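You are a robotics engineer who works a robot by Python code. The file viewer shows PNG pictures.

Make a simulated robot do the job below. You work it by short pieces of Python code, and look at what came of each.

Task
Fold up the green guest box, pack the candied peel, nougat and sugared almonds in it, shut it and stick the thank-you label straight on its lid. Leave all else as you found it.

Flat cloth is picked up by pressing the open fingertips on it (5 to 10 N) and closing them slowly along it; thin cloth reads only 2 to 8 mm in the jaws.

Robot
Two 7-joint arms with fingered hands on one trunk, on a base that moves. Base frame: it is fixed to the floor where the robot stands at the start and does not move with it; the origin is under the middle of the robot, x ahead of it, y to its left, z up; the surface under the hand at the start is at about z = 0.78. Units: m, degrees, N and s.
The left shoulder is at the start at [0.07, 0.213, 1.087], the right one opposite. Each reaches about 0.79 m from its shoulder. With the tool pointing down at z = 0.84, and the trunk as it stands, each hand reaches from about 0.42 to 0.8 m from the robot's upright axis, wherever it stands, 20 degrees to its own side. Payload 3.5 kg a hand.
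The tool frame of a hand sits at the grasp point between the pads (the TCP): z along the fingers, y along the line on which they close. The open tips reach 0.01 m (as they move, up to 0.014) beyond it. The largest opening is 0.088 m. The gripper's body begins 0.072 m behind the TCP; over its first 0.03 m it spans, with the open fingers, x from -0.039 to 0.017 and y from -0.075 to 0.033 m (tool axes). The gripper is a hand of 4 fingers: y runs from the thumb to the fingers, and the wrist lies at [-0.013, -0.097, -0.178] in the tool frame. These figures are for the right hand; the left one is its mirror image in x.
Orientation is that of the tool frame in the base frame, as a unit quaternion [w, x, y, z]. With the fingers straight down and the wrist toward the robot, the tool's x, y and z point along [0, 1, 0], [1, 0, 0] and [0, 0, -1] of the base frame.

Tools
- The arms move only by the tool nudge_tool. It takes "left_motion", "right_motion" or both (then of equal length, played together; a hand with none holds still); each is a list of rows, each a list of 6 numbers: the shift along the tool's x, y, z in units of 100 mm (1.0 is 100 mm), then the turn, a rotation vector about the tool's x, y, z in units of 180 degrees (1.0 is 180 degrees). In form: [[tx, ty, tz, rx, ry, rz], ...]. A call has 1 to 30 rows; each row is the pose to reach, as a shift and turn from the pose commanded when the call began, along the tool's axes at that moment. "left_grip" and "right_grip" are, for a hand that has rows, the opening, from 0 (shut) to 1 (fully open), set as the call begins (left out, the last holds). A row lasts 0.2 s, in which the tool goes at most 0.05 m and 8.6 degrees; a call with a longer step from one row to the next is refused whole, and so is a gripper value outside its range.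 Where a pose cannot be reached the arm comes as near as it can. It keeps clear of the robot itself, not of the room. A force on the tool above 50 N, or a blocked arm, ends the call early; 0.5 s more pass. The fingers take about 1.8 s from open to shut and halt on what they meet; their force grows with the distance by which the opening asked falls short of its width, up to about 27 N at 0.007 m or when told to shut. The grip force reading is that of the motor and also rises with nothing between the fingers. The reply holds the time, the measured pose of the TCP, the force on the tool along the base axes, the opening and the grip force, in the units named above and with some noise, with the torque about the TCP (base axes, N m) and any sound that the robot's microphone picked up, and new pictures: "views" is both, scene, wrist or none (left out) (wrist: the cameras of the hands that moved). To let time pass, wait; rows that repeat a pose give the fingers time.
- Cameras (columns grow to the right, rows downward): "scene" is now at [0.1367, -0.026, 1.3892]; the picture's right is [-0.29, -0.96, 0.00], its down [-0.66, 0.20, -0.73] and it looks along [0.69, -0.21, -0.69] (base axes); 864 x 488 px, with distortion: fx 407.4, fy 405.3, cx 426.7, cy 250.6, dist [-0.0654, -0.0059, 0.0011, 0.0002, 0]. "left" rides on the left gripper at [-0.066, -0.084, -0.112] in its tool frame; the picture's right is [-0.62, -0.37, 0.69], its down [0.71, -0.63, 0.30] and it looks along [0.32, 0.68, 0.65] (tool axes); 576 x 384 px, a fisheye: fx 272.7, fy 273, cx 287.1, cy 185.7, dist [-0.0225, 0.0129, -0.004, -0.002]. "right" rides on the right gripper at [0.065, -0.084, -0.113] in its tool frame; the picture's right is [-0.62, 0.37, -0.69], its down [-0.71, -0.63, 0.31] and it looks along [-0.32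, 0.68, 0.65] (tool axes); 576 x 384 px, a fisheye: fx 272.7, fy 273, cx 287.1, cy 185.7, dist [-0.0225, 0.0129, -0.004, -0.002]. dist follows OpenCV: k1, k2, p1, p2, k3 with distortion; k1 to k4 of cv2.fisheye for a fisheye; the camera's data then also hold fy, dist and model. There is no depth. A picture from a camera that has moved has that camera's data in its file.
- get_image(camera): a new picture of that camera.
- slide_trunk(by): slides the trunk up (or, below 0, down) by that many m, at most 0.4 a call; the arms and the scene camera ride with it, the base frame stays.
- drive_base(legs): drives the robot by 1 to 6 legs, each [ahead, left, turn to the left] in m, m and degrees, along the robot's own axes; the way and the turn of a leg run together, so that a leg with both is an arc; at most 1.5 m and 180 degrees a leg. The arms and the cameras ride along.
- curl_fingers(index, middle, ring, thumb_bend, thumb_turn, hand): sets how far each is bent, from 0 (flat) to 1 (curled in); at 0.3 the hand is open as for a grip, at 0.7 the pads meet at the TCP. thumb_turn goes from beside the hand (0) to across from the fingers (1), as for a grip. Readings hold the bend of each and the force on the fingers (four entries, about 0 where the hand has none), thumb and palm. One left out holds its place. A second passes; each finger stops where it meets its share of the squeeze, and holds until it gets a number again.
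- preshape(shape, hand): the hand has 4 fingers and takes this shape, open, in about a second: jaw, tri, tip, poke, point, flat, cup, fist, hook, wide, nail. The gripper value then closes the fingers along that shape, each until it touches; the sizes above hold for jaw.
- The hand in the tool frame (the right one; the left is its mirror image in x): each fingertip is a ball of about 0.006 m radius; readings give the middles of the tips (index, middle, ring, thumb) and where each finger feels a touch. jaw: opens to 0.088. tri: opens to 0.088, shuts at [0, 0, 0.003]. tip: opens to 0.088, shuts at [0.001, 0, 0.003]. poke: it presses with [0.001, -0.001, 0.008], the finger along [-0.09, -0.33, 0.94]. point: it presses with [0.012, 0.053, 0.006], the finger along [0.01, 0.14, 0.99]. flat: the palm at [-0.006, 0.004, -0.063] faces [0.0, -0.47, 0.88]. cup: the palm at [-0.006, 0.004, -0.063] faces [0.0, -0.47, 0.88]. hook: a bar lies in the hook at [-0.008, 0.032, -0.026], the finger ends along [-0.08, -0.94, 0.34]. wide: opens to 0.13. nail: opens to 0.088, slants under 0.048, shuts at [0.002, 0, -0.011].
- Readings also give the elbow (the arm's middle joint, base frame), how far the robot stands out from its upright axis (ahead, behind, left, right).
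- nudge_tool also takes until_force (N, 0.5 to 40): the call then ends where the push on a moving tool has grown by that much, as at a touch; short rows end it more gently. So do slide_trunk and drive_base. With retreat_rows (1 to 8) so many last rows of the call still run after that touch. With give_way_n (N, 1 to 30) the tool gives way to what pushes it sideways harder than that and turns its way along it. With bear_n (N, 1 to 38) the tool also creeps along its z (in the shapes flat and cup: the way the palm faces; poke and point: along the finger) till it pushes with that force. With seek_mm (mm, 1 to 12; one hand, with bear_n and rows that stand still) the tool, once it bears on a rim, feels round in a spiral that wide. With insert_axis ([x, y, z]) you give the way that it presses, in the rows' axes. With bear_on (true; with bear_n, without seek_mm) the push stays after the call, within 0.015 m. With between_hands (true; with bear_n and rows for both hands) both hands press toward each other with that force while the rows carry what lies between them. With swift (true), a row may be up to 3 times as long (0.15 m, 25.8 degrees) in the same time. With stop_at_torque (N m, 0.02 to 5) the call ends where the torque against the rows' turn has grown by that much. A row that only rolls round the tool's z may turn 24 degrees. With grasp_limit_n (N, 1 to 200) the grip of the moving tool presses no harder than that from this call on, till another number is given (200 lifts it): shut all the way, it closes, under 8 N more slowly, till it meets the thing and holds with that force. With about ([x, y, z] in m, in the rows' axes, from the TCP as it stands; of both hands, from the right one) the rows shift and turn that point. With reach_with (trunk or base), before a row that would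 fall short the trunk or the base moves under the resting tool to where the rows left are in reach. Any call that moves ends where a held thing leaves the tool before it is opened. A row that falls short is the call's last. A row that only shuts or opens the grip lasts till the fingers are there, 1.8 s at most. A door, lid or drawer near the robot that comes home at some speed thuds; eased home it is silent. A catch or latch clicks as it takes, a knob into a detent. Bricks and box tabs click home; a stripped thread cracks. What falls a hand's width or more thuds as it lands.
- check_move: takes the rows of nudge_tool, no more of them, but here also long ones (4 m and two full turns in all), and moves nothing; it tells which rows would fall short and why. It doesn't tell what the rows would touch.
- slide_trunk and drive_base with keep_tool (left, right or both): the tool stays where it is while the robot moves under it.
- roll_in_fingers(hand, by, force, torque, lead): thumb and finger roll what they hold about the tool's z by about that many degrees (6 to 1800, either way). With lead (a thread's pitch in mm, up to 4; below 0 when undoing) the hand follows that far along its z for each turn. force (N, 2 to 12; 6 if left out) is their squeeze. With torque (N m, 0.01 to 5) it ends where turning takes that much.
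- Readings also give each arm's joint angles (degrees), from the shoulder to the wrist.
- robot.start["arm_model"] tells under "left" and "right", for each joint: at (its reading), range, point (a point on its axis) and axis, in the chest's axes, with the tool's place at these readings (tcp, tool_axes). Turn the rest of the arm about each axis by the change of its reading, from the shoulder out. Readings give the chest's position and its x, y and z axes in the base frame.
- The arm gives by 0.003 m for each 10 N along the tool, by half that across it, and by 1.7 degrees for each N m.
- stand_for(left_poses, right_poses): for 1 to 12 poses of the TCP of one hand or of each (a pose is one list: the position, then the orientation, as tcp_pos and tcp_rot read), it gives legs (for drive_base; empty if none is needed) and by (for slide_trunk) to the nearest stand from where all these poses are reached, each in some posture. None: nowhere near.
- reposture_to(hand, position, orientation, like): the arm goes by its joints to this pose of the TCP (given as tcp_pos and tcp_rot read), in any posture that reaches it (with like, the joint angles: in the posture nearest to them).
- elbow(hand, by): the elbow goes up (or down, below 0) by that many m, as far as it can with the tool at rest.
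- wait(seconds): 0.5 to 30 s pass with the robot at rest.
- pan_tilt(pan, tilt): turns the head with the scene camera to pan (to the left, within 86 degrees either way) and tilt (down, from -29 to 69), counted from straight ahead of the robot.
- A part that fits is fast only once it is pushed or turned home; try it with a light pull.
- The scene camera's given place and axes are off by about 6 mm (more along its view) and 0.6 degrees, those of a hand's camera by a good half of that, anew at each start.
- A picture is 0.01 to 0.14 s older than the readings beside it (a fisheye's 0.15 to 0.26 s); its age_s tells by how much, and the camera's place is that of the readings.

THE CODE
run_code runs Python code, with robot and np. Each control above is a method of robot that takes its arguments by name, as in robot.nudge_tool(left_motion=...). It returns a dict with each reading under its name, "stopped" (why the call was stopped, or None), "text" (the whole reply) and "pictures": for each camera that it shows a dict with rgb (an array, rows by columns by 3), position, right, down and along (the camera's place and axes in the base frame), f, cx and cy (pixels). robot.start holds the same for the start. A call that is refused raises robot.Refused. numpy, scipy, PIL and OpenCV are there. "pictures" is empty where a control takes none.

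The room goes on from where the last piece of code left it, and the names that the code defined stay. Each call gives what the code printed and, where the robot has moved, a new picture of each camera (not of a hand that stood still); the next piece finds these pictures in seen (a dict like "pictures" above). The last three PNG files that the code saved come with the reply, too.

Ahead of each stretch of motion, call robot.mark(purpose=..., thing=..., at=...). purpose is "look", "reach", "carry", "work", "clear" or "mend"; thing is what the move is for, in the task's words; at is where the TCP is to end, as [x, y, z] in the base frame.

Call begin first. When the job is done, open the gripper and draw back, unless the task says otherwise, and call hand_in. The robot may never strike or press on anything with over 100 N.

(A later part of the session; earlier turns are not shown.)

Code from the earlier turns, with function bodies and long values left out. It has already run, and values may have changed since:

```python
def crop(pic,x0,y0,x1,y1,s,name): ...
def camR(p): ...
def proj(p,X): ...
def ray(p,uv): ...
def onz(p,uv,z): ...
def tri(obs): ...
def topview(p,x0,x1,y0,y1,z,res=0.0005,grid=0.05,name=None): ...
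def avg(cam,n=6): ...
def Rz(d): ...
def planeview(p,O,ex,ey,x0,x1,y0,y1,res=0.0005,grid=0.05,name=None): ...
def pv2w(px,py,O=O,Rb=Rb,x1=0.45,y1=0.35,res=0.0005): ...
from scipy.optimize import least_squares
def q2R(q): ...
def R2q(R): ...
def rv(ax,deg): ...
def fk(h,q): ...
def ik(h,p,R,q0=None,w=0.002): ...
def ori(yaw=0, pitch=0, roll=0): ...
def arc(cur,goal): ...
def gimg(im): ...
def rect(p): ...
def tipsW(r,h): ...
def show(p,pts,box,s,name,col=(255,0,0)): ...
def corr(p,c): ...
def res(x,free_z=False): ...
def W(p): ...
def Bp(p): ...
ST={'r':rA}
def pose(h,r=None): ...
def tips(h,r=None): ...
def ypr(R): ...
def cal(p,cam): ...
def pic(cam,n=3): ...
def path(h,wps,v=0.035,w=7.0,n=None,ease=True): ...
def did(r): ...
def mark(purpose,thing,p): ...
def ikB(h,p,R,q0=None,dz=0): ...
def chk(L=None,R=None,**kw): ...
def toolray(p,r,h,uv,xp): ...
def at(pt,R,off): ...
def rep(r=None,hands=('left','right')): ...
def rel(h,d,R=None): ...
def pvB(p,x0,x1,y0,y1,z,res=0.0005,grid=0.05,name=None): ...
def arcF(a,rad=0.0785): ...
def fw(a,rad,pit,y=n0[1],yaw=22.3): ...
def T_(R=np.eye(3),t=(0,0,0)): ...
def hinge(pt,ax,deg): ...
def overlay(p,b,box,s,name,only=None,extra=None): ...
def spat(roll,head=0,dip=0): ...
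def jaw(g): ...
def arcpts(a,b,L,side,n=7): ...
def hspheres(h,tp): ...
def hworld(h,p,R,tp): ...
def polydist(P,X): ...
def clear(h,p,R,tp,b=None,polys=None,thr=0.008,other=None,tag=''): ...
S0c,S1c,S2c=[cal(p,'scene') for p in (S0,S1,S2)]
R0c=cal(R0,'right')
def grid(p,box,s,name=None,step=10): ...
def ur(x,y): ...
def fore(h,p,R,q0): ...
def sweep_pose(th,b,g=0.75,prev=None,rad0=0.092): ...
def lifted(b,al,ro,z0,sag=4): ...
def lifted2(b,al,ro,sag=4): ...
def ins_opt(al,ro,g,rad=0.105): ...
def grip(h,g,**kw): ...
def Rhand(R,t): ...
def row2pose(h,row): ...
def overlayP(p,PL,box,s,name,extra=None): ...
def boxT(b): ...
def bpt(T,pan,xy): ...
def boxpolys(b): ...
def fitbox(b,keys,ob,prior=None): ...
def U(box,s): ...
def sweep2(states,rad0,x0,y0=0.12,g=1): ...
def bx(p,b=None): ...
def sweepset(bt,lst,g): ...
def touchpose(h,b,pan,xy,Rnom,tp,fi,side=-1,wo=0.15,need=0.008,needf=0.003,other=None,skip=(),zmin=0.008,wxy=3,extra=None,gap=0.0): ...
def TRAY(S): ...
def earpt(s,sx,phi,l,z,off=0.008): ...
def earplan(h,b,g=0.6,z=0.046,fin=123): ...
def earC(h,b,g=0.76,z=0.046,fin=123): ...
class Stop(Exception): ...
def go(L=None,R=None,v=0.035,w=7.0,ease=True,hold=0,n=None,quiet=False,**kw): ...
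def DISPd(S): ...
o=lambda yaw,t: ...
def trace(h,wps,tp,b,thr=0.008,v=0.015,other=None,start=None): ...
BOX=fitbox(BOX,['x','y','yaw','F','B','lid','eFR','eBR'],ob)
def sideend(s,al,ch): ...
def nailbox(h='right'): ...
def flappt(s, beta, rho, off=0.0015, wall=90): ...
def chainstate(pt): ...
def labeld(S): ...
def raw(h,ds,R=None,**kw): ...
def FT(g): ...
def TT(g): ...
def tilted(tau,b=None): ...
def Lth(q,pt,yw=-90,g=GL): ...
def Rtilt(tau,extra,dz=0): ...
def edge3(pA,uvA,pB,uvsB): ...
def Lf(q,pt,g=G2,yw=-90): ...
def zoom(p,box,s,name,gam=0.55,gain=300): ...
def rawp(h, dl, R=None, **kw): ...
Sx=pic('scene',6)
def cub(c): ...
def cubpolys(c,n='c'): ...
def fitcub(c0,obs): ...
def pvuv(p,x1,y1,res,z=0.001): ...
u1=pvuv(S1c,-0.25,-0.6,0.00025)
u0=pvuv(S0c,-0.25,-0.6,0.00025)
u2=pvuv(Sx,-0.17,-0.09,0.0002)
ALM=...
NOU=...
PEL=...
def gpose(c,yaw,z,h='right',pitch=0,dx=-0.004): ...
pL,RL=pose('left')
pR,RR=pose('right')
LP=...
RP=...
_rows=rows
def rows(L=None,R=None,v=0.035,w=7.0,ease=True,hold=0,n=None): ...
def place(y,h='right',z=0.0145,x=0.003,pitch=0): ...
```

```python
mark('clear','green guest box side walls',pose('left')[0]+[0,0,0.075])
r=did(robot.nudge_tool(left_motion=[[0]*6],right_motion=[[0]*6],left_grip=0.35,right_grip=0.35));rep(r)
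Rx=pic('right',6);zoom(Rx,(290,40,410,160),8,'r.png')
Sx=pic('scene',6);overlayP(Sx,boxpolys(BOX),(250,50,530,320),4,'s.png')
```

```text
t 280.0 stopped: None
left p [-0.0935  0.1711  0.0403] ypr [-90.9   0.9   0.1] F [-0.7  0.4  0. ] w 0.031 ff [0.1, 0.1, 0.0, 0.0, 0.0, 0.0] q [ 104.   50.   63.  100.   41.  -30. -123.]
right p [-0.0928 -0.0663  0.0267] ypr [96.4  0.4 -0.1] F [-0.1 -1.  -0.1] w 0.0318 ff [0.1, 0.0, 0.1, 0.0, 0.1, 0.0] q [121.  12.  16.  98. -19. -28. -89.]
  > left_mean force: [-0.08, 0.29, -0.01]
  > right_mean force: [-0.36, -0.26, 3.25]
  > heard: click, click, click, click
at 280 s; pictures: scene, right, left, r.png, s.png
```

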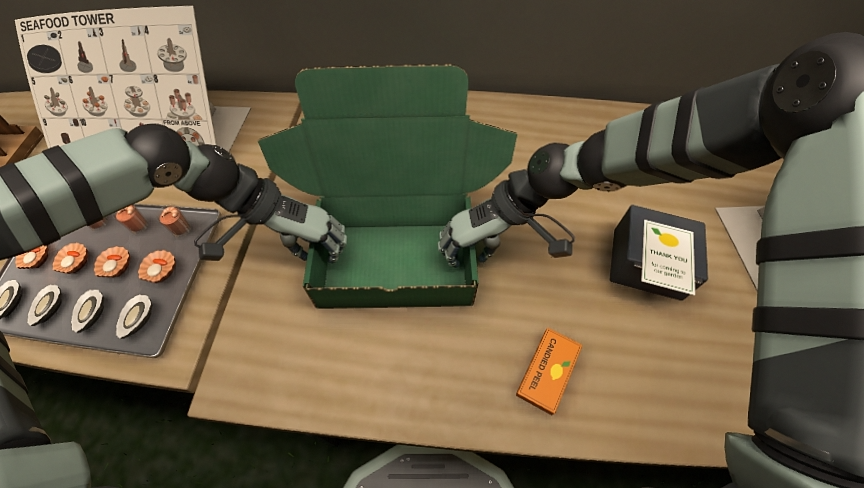

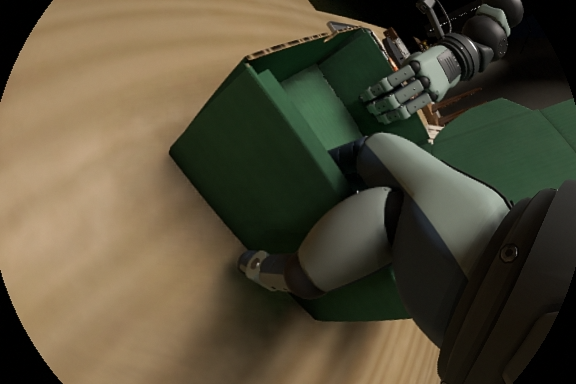

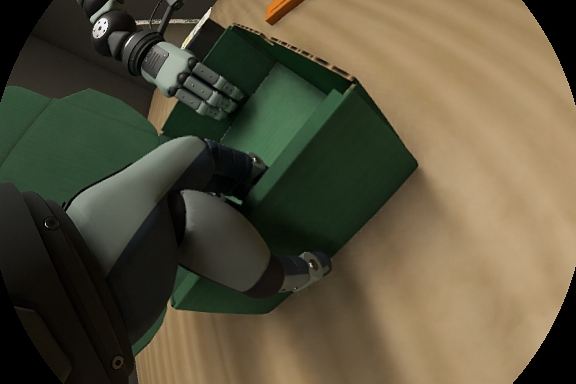

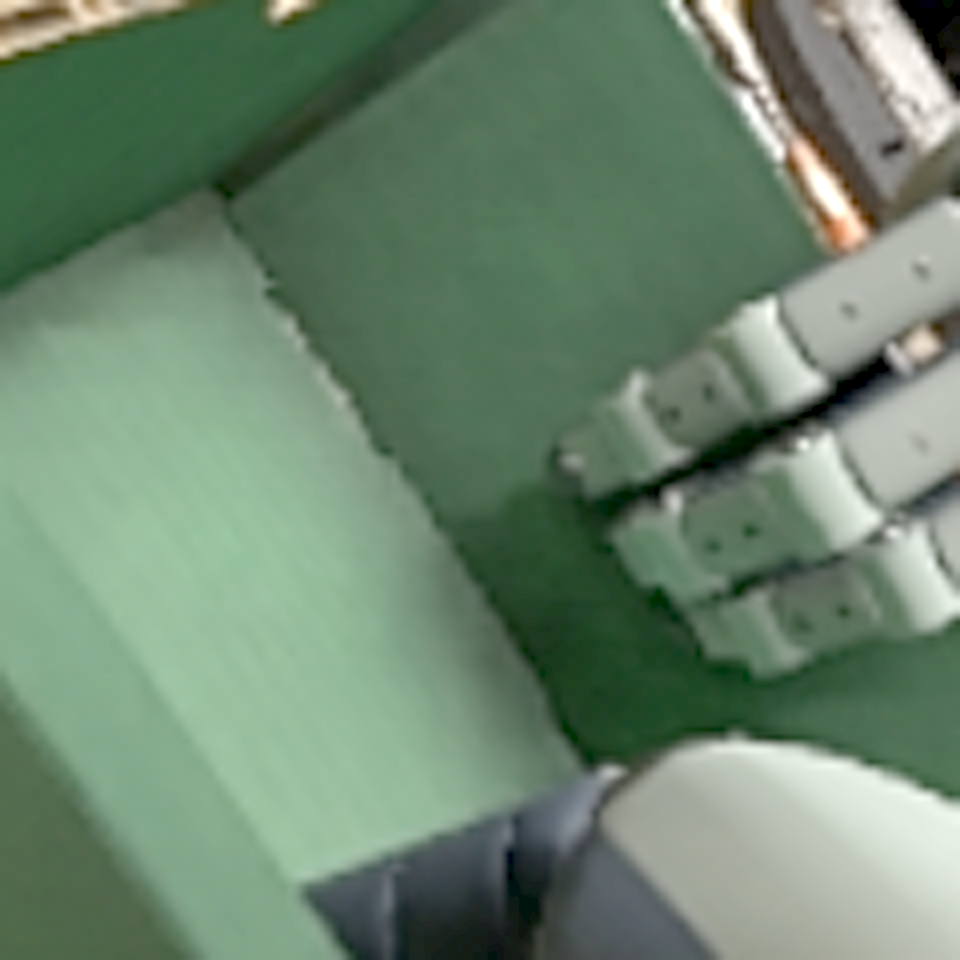

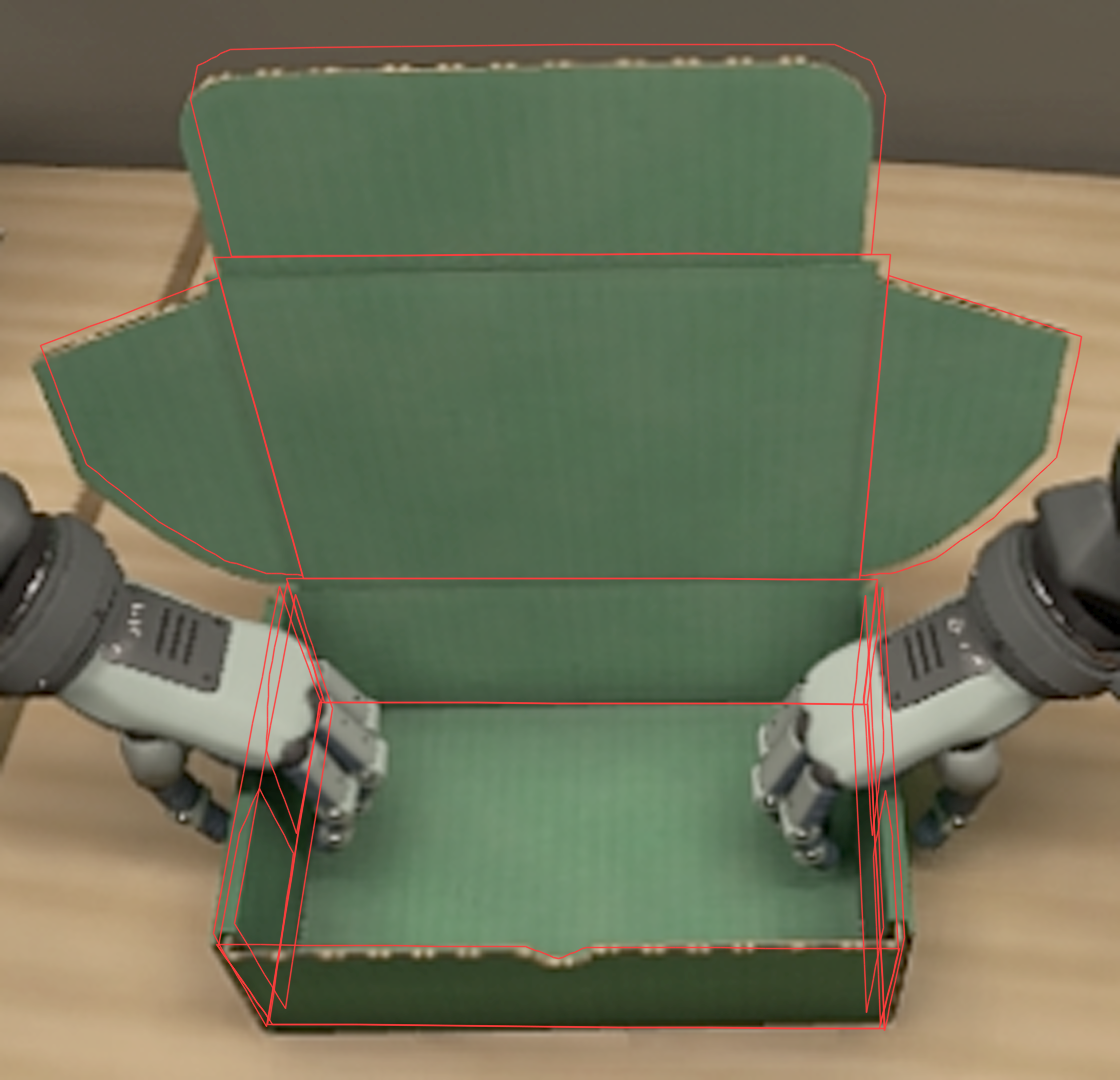

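```python
pL,RL=pose('left');pR,RR=pose('right')
LP=[(np.array([pL[0],pL[1],0.11]),RL),(np.array([-0.115,0.15,0.14]),ori(-93,0)),(np.array([-0.17,0.05,0.15]),ori(-102,0)),(np.array([-0.235,-0.11,0.12]),ori(-115,0)),gpose(PEL,-120.2,0.06,'left')]
RP=[(np.array([pR[0],pR[1],0.11]),RR),(np.array([-0.115,-0.11,0.15]),ori(90,0)),(np.array([-0.17,-0.26,0.165]),ori(55,0)),(np.array([-0.25,-0.5,0.16]),ori(-10,0)),(np.array([-0.32,-0.74,0.115]),ori(-70,3)),gpose(NOU,-92.7,0.06,pitch=3)]
mark('reach','candied peel and nougat',LP[-1][0])
r=go(L=LP[:2],R=RP[:3],v=0.03,w=6.5,left_grip=0.5,right_grip=0.5)
r=go(L=LP[2:],R=RP[3:],v=0.04,w=7,left_grip=0.86,right_grip=0.72)
Lx=pic('left',3);Rx=pic('right',3)
overlayP(Lx,cubpolys(PEL),(0,0,576,384),2,'l.png')
overlayP(Rx,{**cubpolys(ALM,'a'),**cubpolys(NOU,'n')},(0,0,576,384),2,'r.png')
```

```text
t 283.6 stopped: None
left p [-0.1155  0.1495  0.1347] ypr [-92.6  -0.    0. ] F [ 0.1 -0.2 -0.7] w 0.0428 ff [0.0, 0.0, 0.0, 0.0, 0.1, 0.0] q [ 117.   51.   66.  107.   48.  -35. -114.]
right p [-0.1714 -0.26    0.1643] ypr [55.1 -0.1 -0.3] F [ 0.6 -0.2 -0.8] w 0.0427 ff [0.0, 0.0, 0.1, 0.0, 0.0, 0.0] q [170.  25. -24. 130. -21. -25. -76.]
t 289.8 stopped: None
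left p [-0.2659 -0.1715  0.0596] ypr [-120.   -0.    0.] F [0.1 0.9 0.4] w 0.0751 ff [0.0, 0.0, 0.1, 0.1, 0.0, 0.0] q [102.  -4.  75. 100.  35. -17. -98.]
right p [-0.3381 -0.8323  0.0605] ypr [-92.7   3.1  -0.2] F [-0.7 -0.  -0.1] w 0.0612 ff [0.0, 0.1, 0.0, 0.1, 0.0, 0.0] q [132.  57. -59.  62.  -4. -13.  29.]
at 290 s; pictures: scene, right, left, l.png, r.png
```

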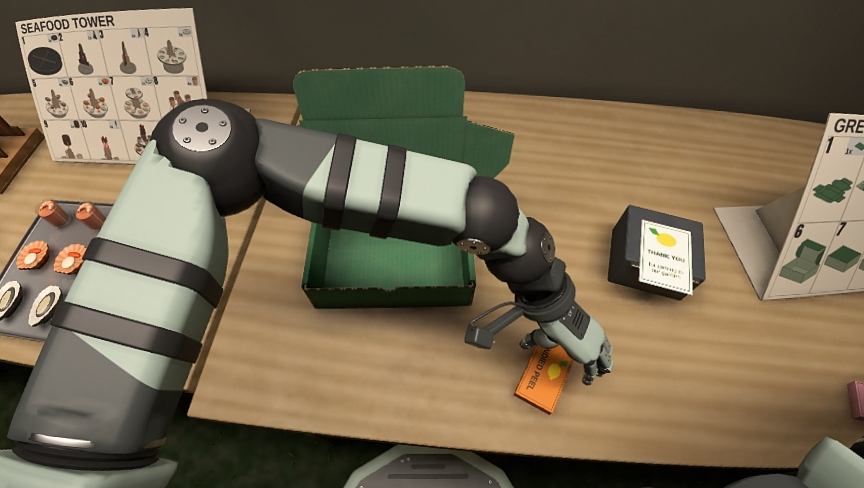

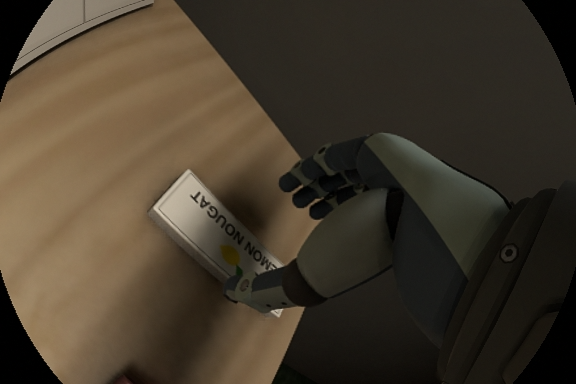

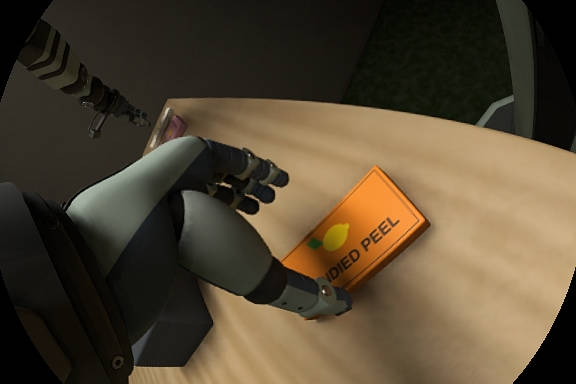

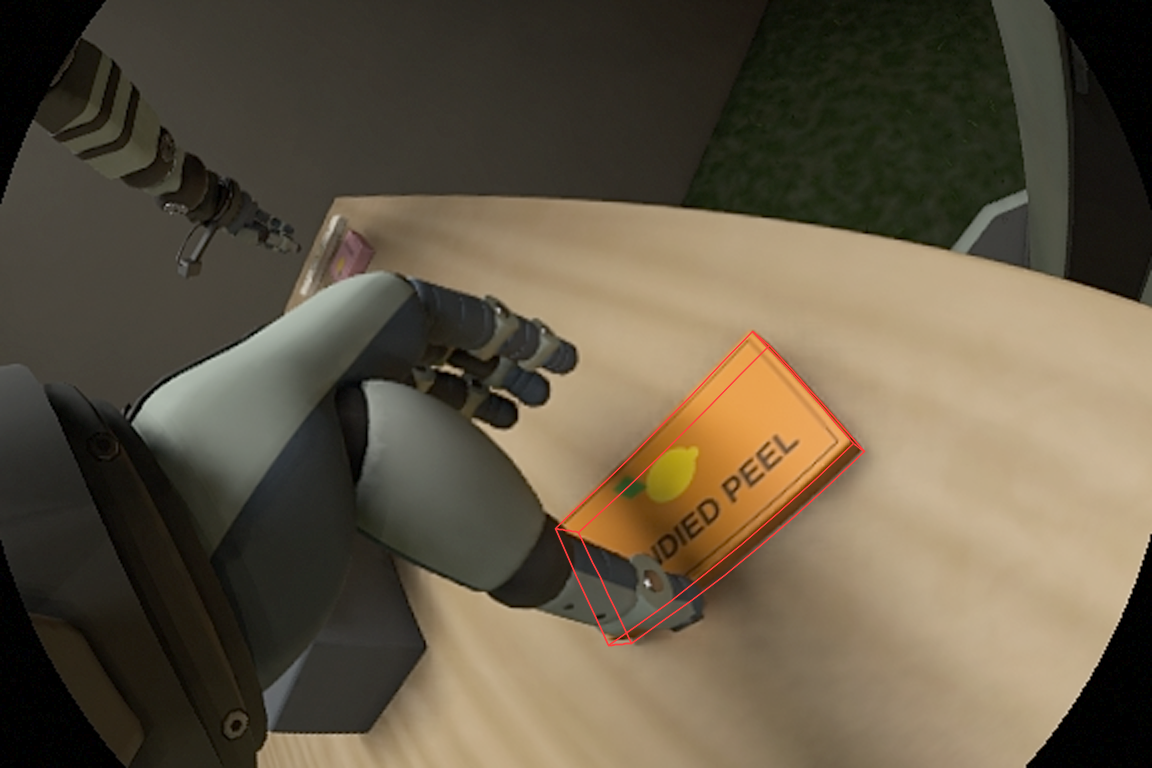

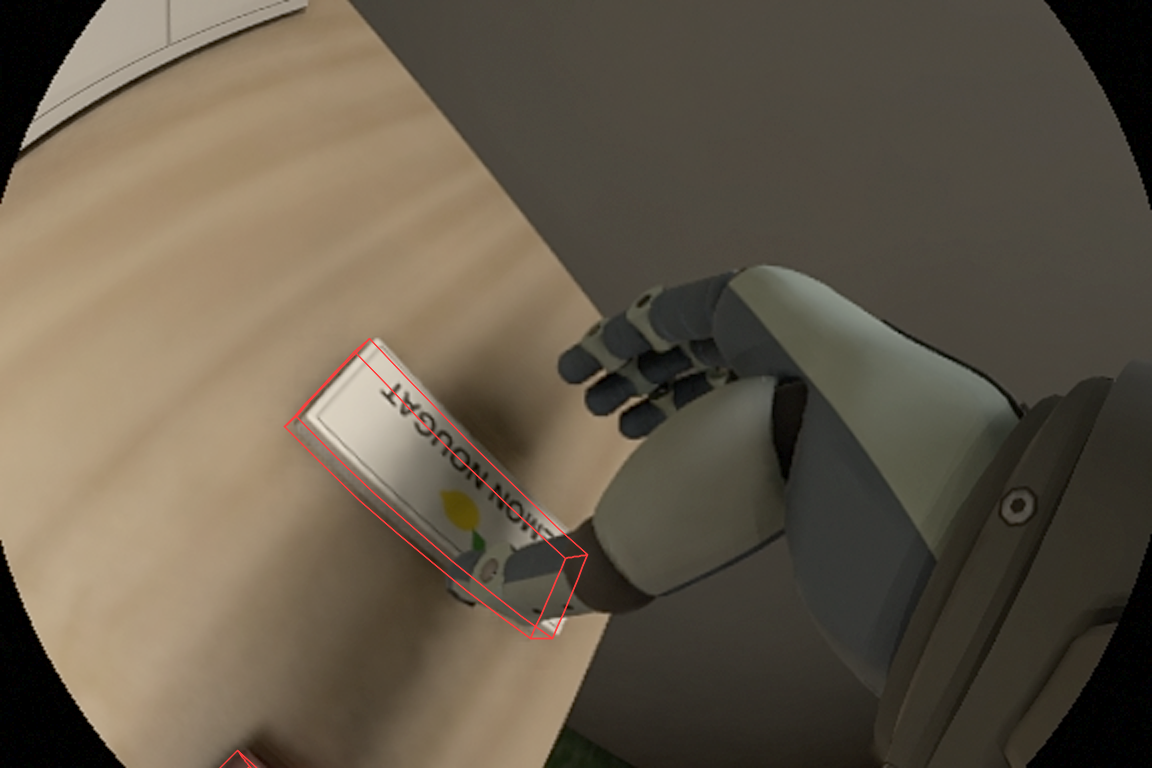

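```python
r=ST['r'];print('elbows',Bp(r['left_elbow']),Bp(r['right_elbow']),'chest',Bp(r['chest position']))
Sx=pic('scene',4);overlayP(Sx,boxpolys(BOX),(250,50,530,320),4,'s.png')
grid(Rx,(130,150,310,330),6,'r.png')
```

```text
elbows [-0.1978  0.1691  0.3617] [-0.3702 -0.4727  0.3937] chest [-0.5528 -0.0019  0.308 ]
at 290 s; pictures: s.png, r.png
```

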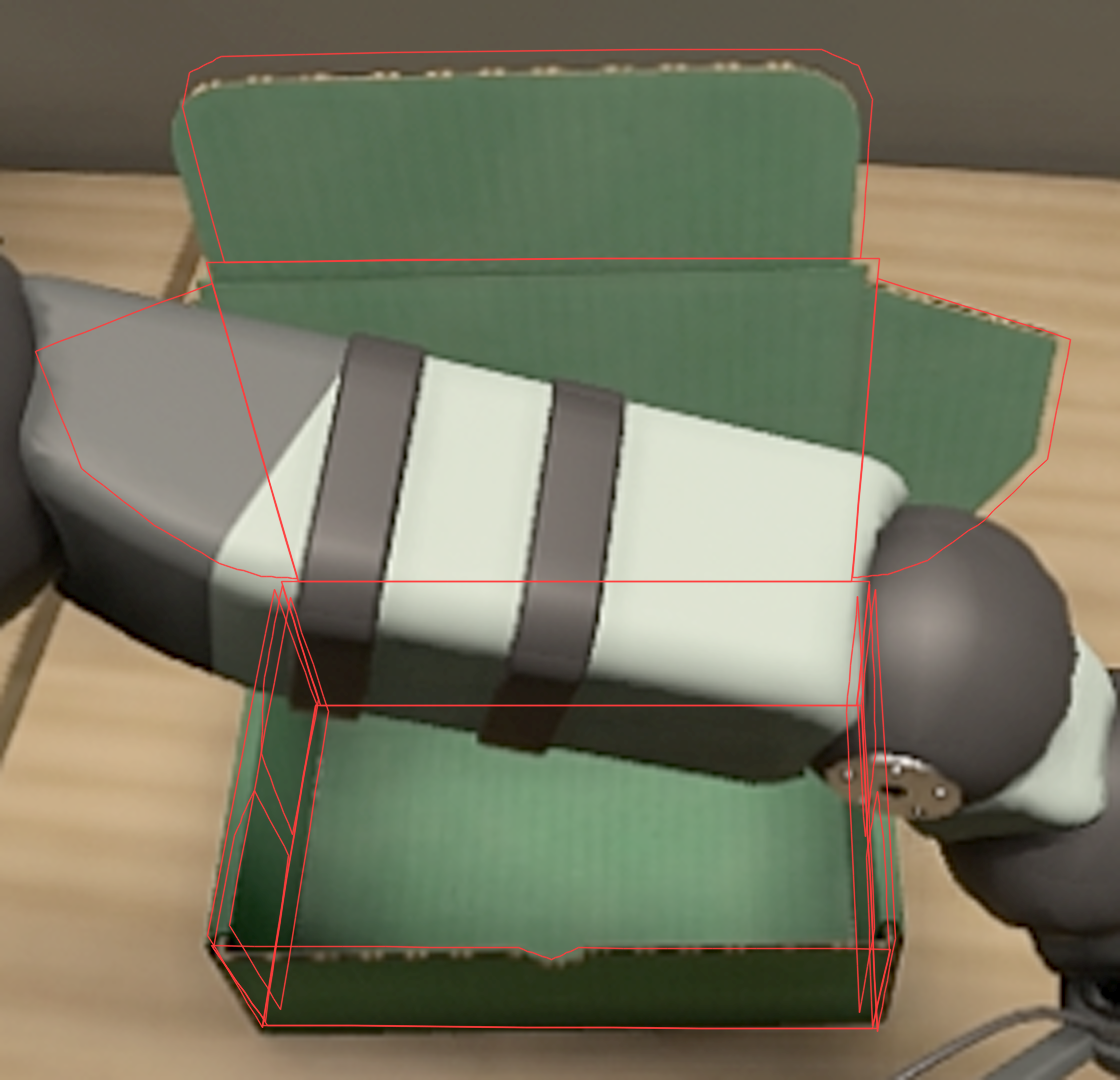

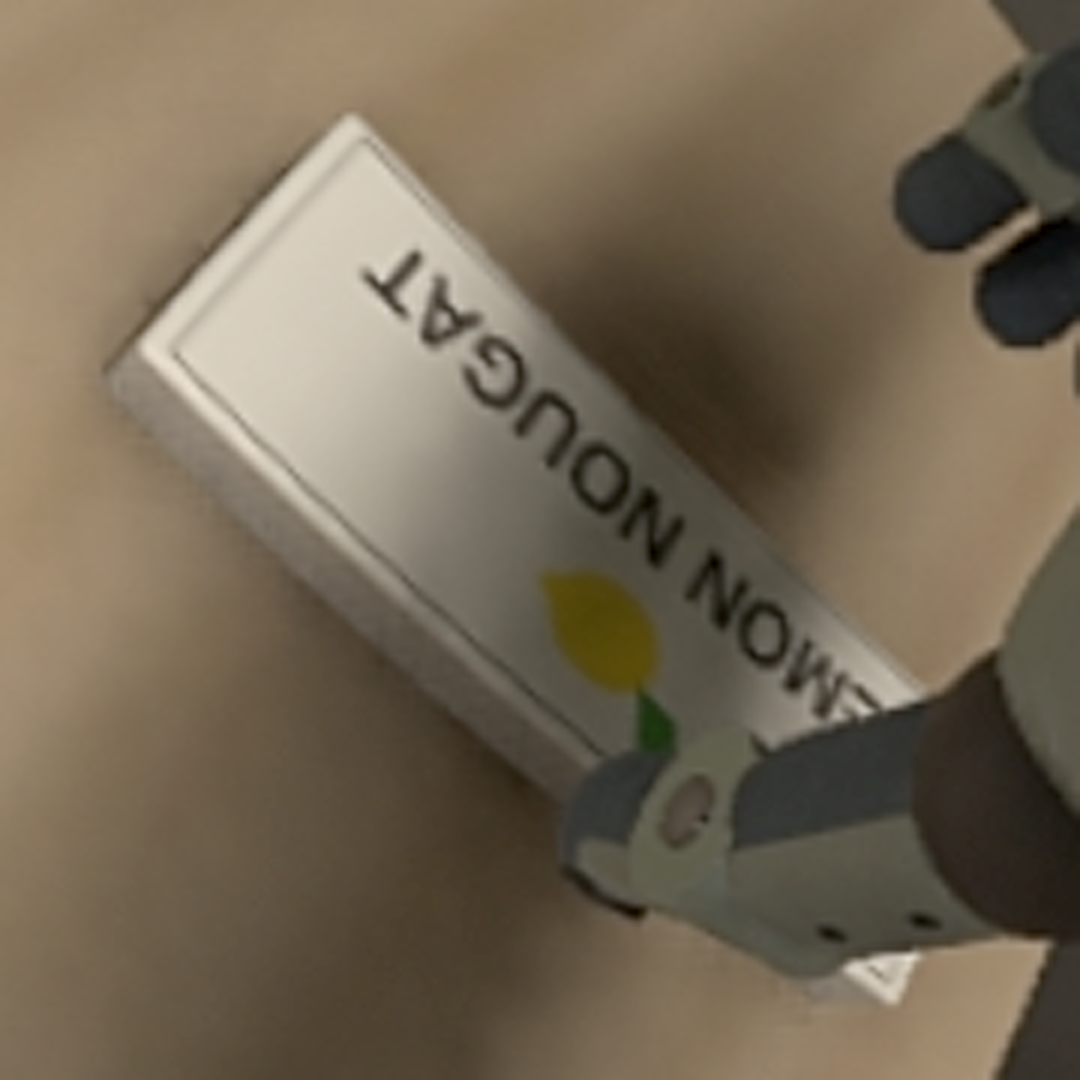

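```python
ur=U((130,150),6)
obs=[(Rx,0,ur(140,342)),(Rx,1,ur(351,112)),(Rx,3,ur(899,1002)),(Rx,4,ur(104,380))]
def f(v):
    P=cub([v[0],v[1],v[2],0.12,0.04,0.0135,v[3]]);return np.concatenate([proj(p,W(P[i]))[0]-uv for p,i,uv in obs])
s=least_squares(f,[*NOU[:3],0.001],x_scale=[.001,.001,1,.001]);print(s.x.round(4),s.fun.round(1))
NOU[:3]=s.x[:3];zN=float(np.clip(s.x[3],0.0005,0.003))
gl=gpose(PEL,-120.2,0.0128,'left');gr=gpose(NOU,NOU[2]-90,0.012+zN,pitch=1)
chk(L=[gl],R=[gr])
r=go(L=[gl],R=[gr],v=0.012)
print(tips('left').round(4),tips('right').round(4))
```

```text
[-0.3464 -0.8366 -2.4167  0.0003] [-0.1  0.5  0.7 -0.2 -0.2 -0.2 -0.5 -0.2]
every row is in reach
t 291.3 stopped: None
left p [-0.2673 -0.1712  0.0126] ypr [-120.    -0.1   -0.2] F [ 1.2  0.9 -1.7] w 0.0751 ff [0.0, 0.0, 0.1, 0.0, 0.0, 0.0] q [  95.   -6.   70.   97.   33.  -13. -104.]
right p [-0.3422 -0.8356  0.0112] ypr [-92.4   0.8  -0.1] F [-1.   0.5  0. ] w 0.0612 ff [0.0, 0.0, 0.0, 0.0, 0.1, 0.0] q [120.  64. -47.  54.  -3. -14.  28.]
[[-0.2936 -0.207   0.009 ]
 [-0.2807 -0.2136  0.0095]
 [-0.2699 -0.2209  0.0126]
 [-0.2454 -0.1331  0.011 ]] [[-0.3389 -0.8728  0.0092]
 [-0.3534 -0.8717  0.009 ]
 [-0.3661 -0.8726  0.0115]
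 [-0.3403 -0.7977  0.0089]]
at 291 s; pictures: scene, right, left
```

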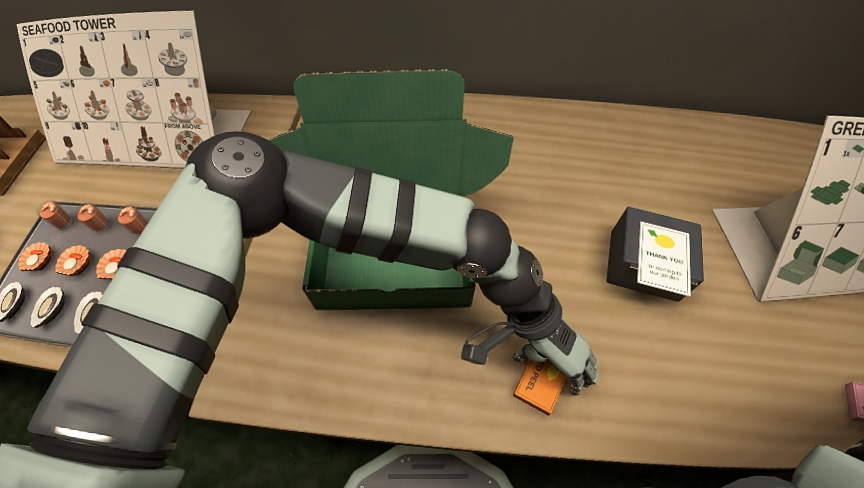

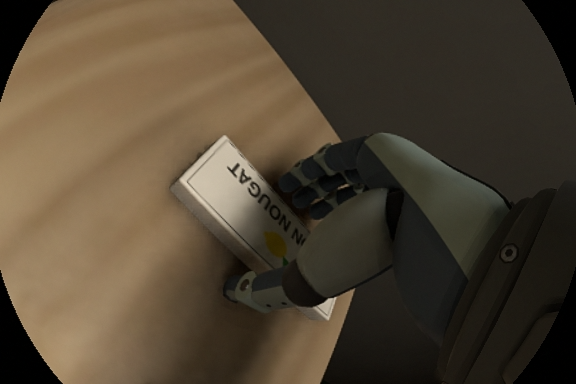

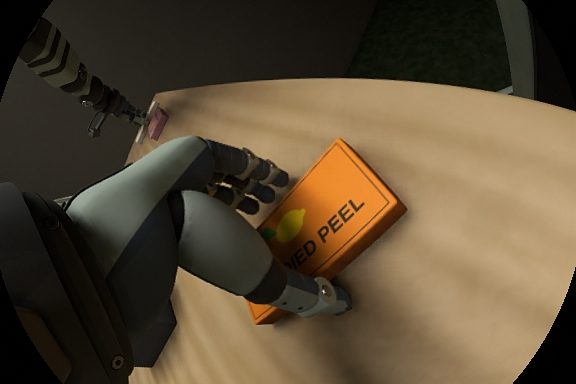

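```python
r=did(robot.nudge_tool(left_motion=[[0]*6],right_motion=[[0]*6],left_grip=0.0,right_grip=0.0,grasp_limit_n=9));rep(r)
```

```text
t 292.8 stopped: None
left p [-0.2671 -0.1711  0.0128] ypr [-120.   -0.    0.] F [-0.9  0.2 -0.1] w 0.0536 ff [1.2, 0.0, 0.0, 0.0, 1.0, 0.0] q [  95.   -6.   70.   97.   33.  -13. -104.]
right p [-0.3424 -0.8352  0.0111] ypr [-92.4   0.7  -0.1] F [ 0.4  0.3 -0.3] w 0.0364 ff [2.0, 0.8, 0.3, 0.0, 3.3, 0.1] q [120.  64. -47.  54.  -3. -14.  28.]
  > left_mean force: [-0.18, 0.05, 0.1]
  > left_touch: [[-0.005, 0.0248, 0.0037], -, -, [0.0002, -0.0294, 0.0016]]
  > right_mean force: [0.14, -0.07, 0.02]
  > right_touch: [[0.0046, 0.0178, 0.0031], [-0.0094, 0.0185, 0.0044], -, [0.0003, -0.0216, 0.0025]]
at 293 s; pictures: scene, right, left
```

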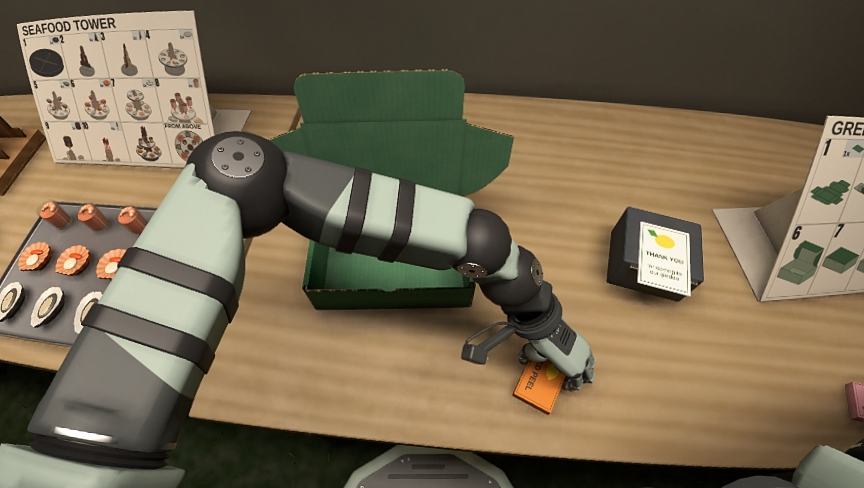

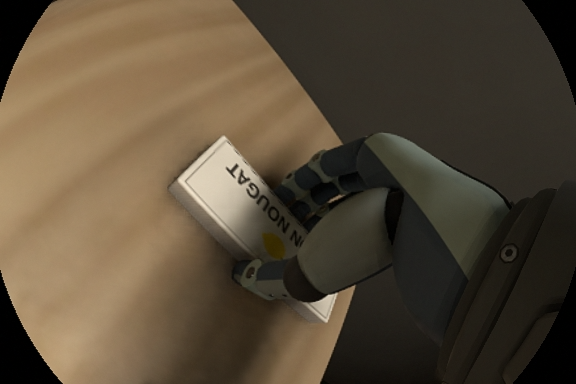

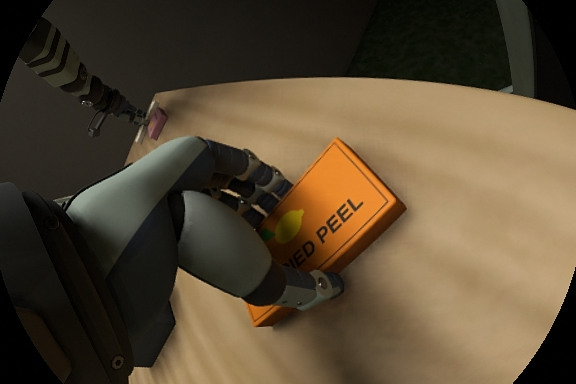

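```python
r=did(robot.wait(seconds=1.2));rep(r)
print(r['left_gripper_force'],r['right_gripper_force'])
```

```text
t 294.0 stopped: None
left p [-0.2671 -0.1711  0.0127] ypr [-120.   -0.    0.] F [ 0.3  0.5 -0.1] w 0.0499 ff [4.4, 2.8, 1.1, 0.0, 8.2, 0.1] q [  95.   -6.   70.   97.   33.  -13. -104.]
right p [-0.3422 -0.8354  0.011 ] ypr [-92.4   0.7  -0.1] F [ 0.2 -0.5 -0.1] w 0.0344 ff [4.9, 2.8, 1.3, 0.0, 8.8, 0.0] q [120.  64. -47.  54.  -3. -14.  28.]
  > left_mean force: [-0.23, -0.2, 0.0]
  > left_touch: [[-0.0046, 0.0265, 0.0034], [0.0097, 0.0268, 0.0027], [0.0239, 0.0257, -0.0002], [-0.0004, -0.0277, 0.0016]]
  > right_mean force: [-0.07, -0.15, 0.09]
  > right_touch: [[0.0045, 0.0185, 0.0026], [-0.0098, 0.0173, 0.0031], [-0.0232, 0.0179, -0.0006], [-0.0001, -0.021, 0.0026]]
9.9 8.9
at 294 s; pictures: scene, left
```

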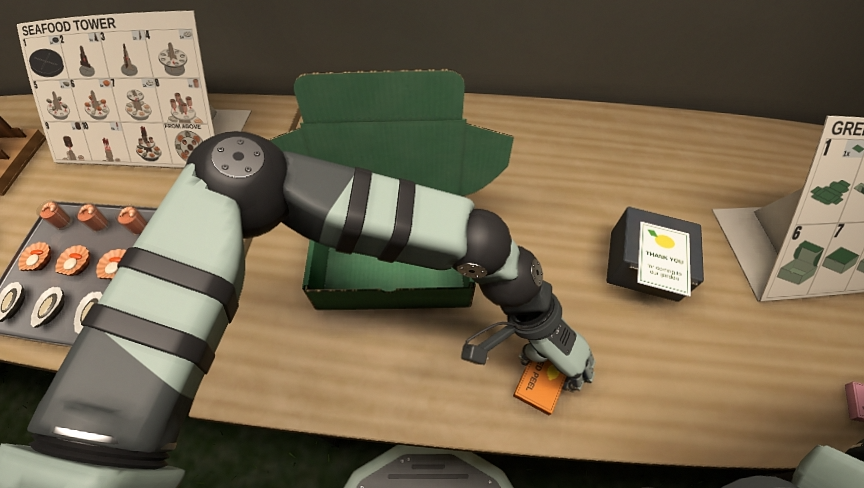

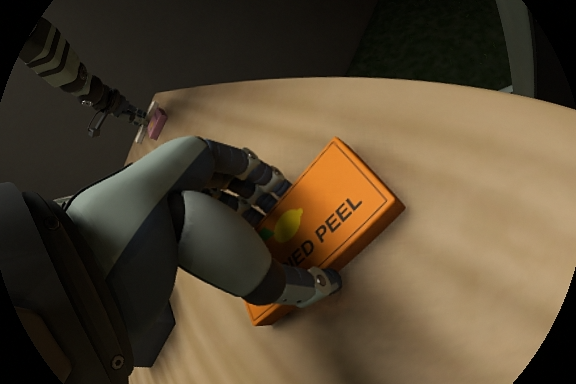

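```python
BOX.update(x=-0.0875,y=0.0535,yaw=0.2,lid=1);Y=Rz(BOX['yaw'])
pL,RL=pose('left');pR,RR=pose('right')
TP=Rz(0)  # held packs, in the tool frames
def held(c,h):
    p,R=pose(h);return (cub(c)-p)@R
HPEL=held(PEL,'left');HNOU=held(np.r_[NOU[:3],0.12,0.04,0.0135,0.0005],'right')
LP=[(pL+[0,0,0.05],RL),(np.array([-0.255,-0.145,0.115]),ori(-117,0)),(np.array([-0.15,0.03,0.135]),ori(-100,0)),place(0.05,'left',0.11,x=0.002)]
RP=[(pR+[0,0,0.05],RR),(np.array([-0.32,-0.76,0.12]),ori(-75,2)),(np.array([-0.27,-0.55,0.16]),ori(-20,0)),(np.array([-0.22,-0.40,0.165]),ori(20,0))]
chk(L=LP,R=RP,v=0.04,w=7)
mark('carry','candied peel (into the box), nougat',place(0.05,'left',x=0.002)[0])
r=go(L=LP,R=RP,v=0.035,w=6.5,hold=3)
Lx=pic('left',3);Sx=pic('scene',3)
def heldpolys(H,h):
    p,R=pose(h);P=p+H@R.T;return {'t':P[:4],'b':P[4:],'1':P[[0,1,5,4]],'2':P[[2,3,7,6]]}
overlayP(Lx,{**boxpolys(BOX),**heldpolys(HPEL,'left')},(0,0,576,384),2,'l.png')
overlayP(Sx,{**boxpolys(BOX),**heldpolys(HPEL,'left')},(250,50,530,320),4,'s.png')
```

```text
every row is in reach
t 299.7 stopped: None
left p [-0.0872  0.1044  0.1155] ypr [-90.3  -0.2   0.1] F [-0.9  0.2 -0.2] w 0.0499 ff [4.6, 2.9, 1.0, 0.0, 8.4, 0.0] q [ 111.   42.   67.  101.   43.  -30. -109.]
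right p [-0.222  -0.4002  0.1658] ypr [20.   0.1  0.1] F [ 0.3  0.7 -1.1] w 0.0335 ff [4.9, 2.6, 1.0, 0.0, 8.7, 0.0] q [153.  12. -71. 131. -62. -14. -64.]
  > left_mean force: [-0.18, 0.22, -0.82]
  > left_touch: [[-0.005, 0.0269, 0.0027], [0.0105, 0.0258, 0.0032], [0.0224, 0.0257, -0.001], [-0.0002, -0.0277, 0.0022]]
  > right_mean force: [0.09, -0.01, -0.66]
  > right_touch: [[0.0048, 0.0181, 0.0031], [-0.0087, 0.0182, 0.0025], [-0.0227, 0.0177, 0.0003], [-0.0007, -0.0219, 0.0025]]
at 300 s; pictures: scene, right, left, l.png, s.png
```

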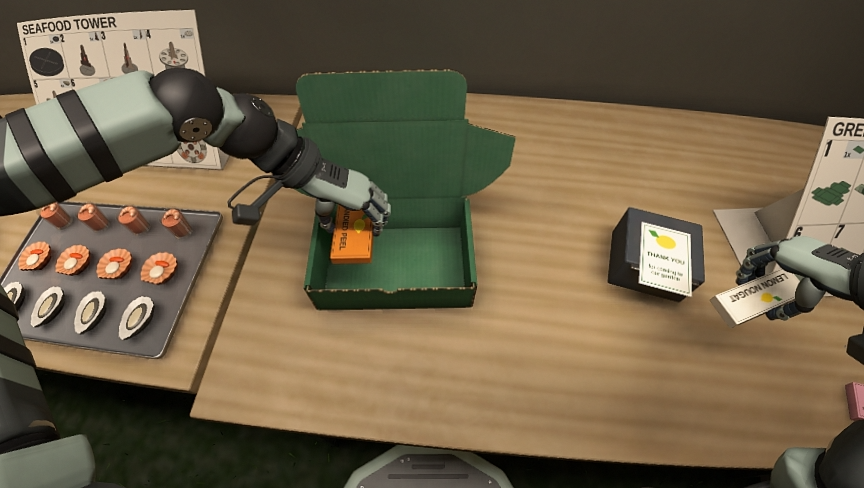

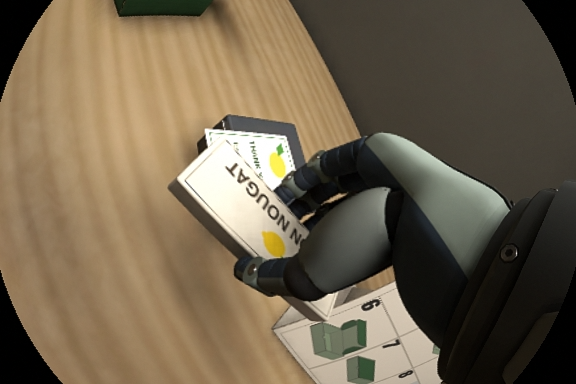

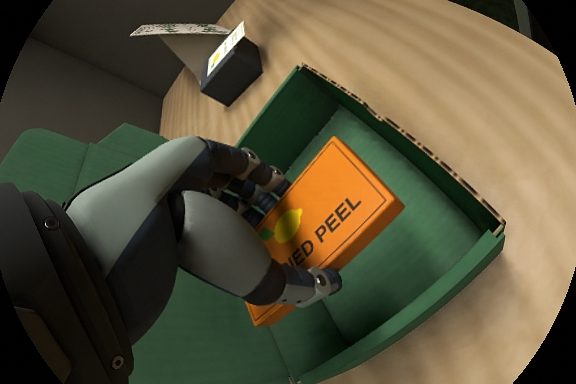

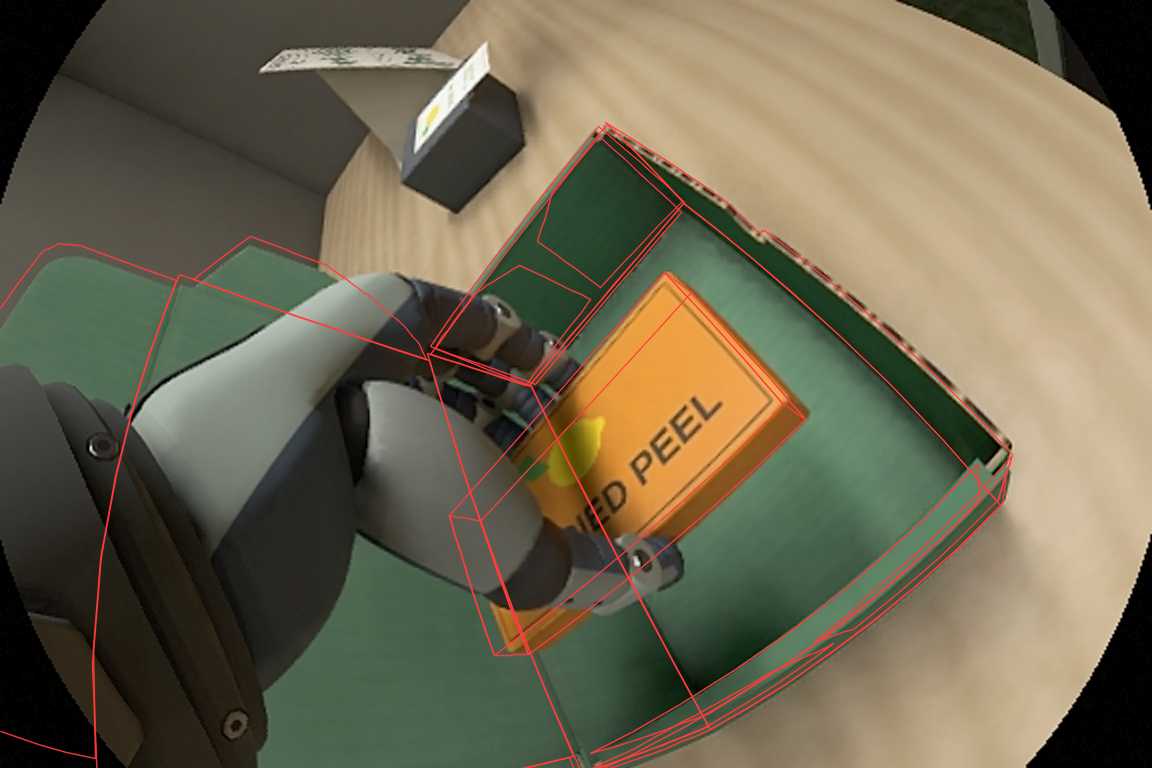

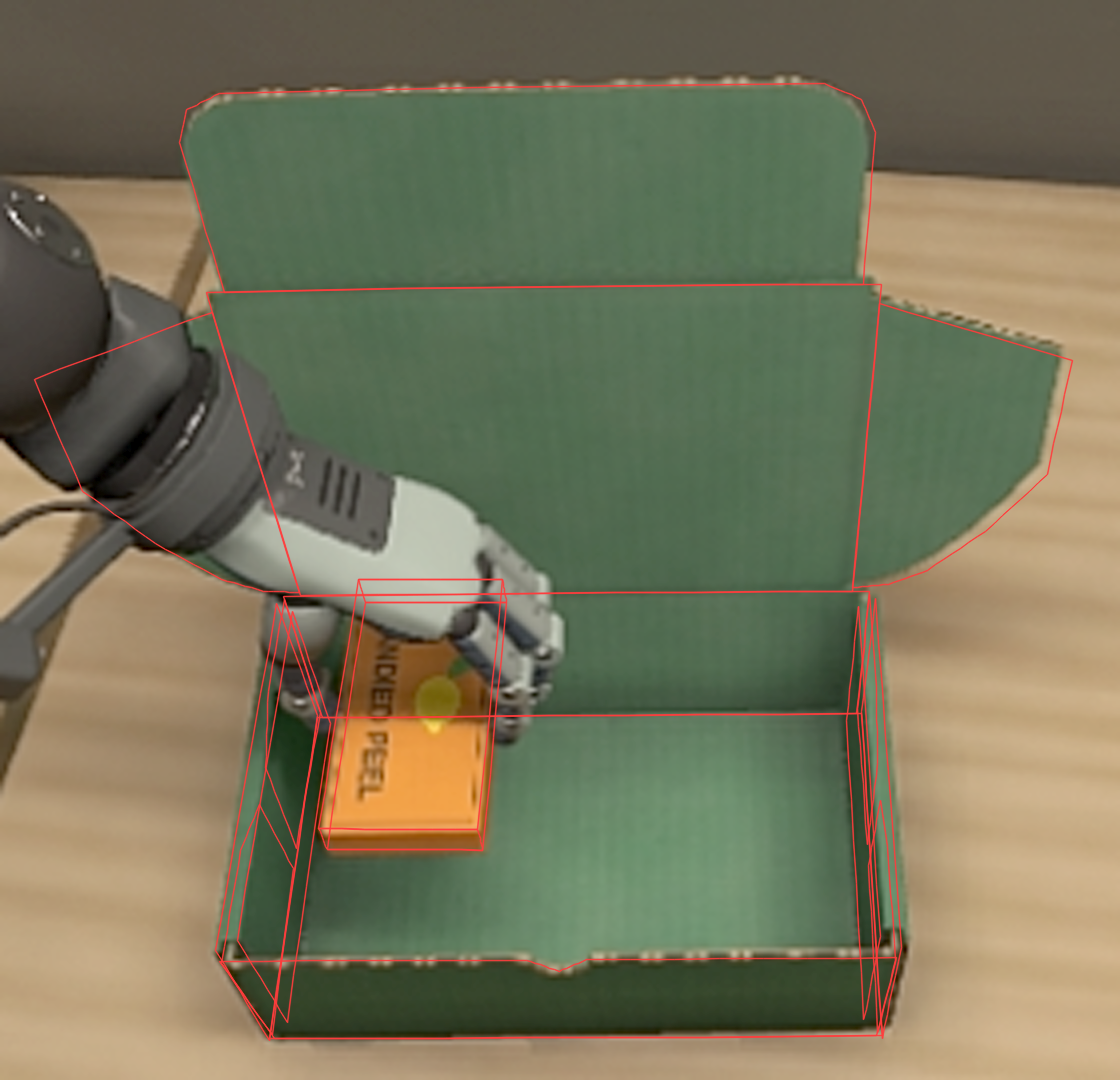

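```python
r=go(L=[place(0.055,'left',0.022,x=0.003)],v=0.02)
r=go(L=[place(0.055,'left',0.010,x=0.003)],v=0.002,ease=False,until_force=2.0)
print(pose('left')[0])
Lx=pic('left',3);overlayP(Lx,{**boxpolys(BOX),**heldpolys(HPEL,'left')},(0,0,576,384),2,'l.png')
```

```text
t 301.4 stopped: None
left p [-0.0903  0.1081  0.0158] ypr [-90.   -0.2  -0.1] F [-0.6 -0.3 -0.8] w 0.0499 ff [4.6, 2.8, 1.0, 0.1, 8.3, 0.1] q [  99.   41.   63.   98.   35.  -22. -116.]
  > left_touch: [[-0.0045, 0.0269, 0.0026], [0.01, 0.0258, 0.0037], [0.0232, 0.0267, -0.0004], [-0.0001, -0.029, 0.0026]]
  > right_touch: [[0.0051, 0.0182, 0.0029], [-0.0087, 0.0192, 0.0031], [-0.0231, 0.0178, -0.0006], [-0.0003, -0.0215, 0.0036]]
t 302.7 stopped: stopped in row 4 (left hand): the force on the tool changed by as much as was asked; the commanded pose now lies on the row's line, as far along as the tool got
left p [-0.0881  0.1072  0.0166] ypr [-89.4   0.1  -0.1] F [-1.1  0.5  0. ] w 0.0499 ff [4.8, 2.4, 1.2, 0.0, 8.5, 0.1] q [  98.   41.   63.   98.   35.  -22. -116.]
  > left_touch: [[-0.0052, 0.027, 0.0023], [0.0093, 0.0258, 0.0027], [0.0226, 0.0262, 0.0], [-0.0002, -0.03, 0.003]]
  > right_touch: [[0.0056, 0.0181, 0.0029], [-0.0093, 0.0177, 0.0029], [-0.0231, 0.0179, 0.0004], [0.0001, -0.0219, 0.0029]]
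[-0.0881  0.1072  0.0166]
at 303 s; pictures: scene, left, l.png
```

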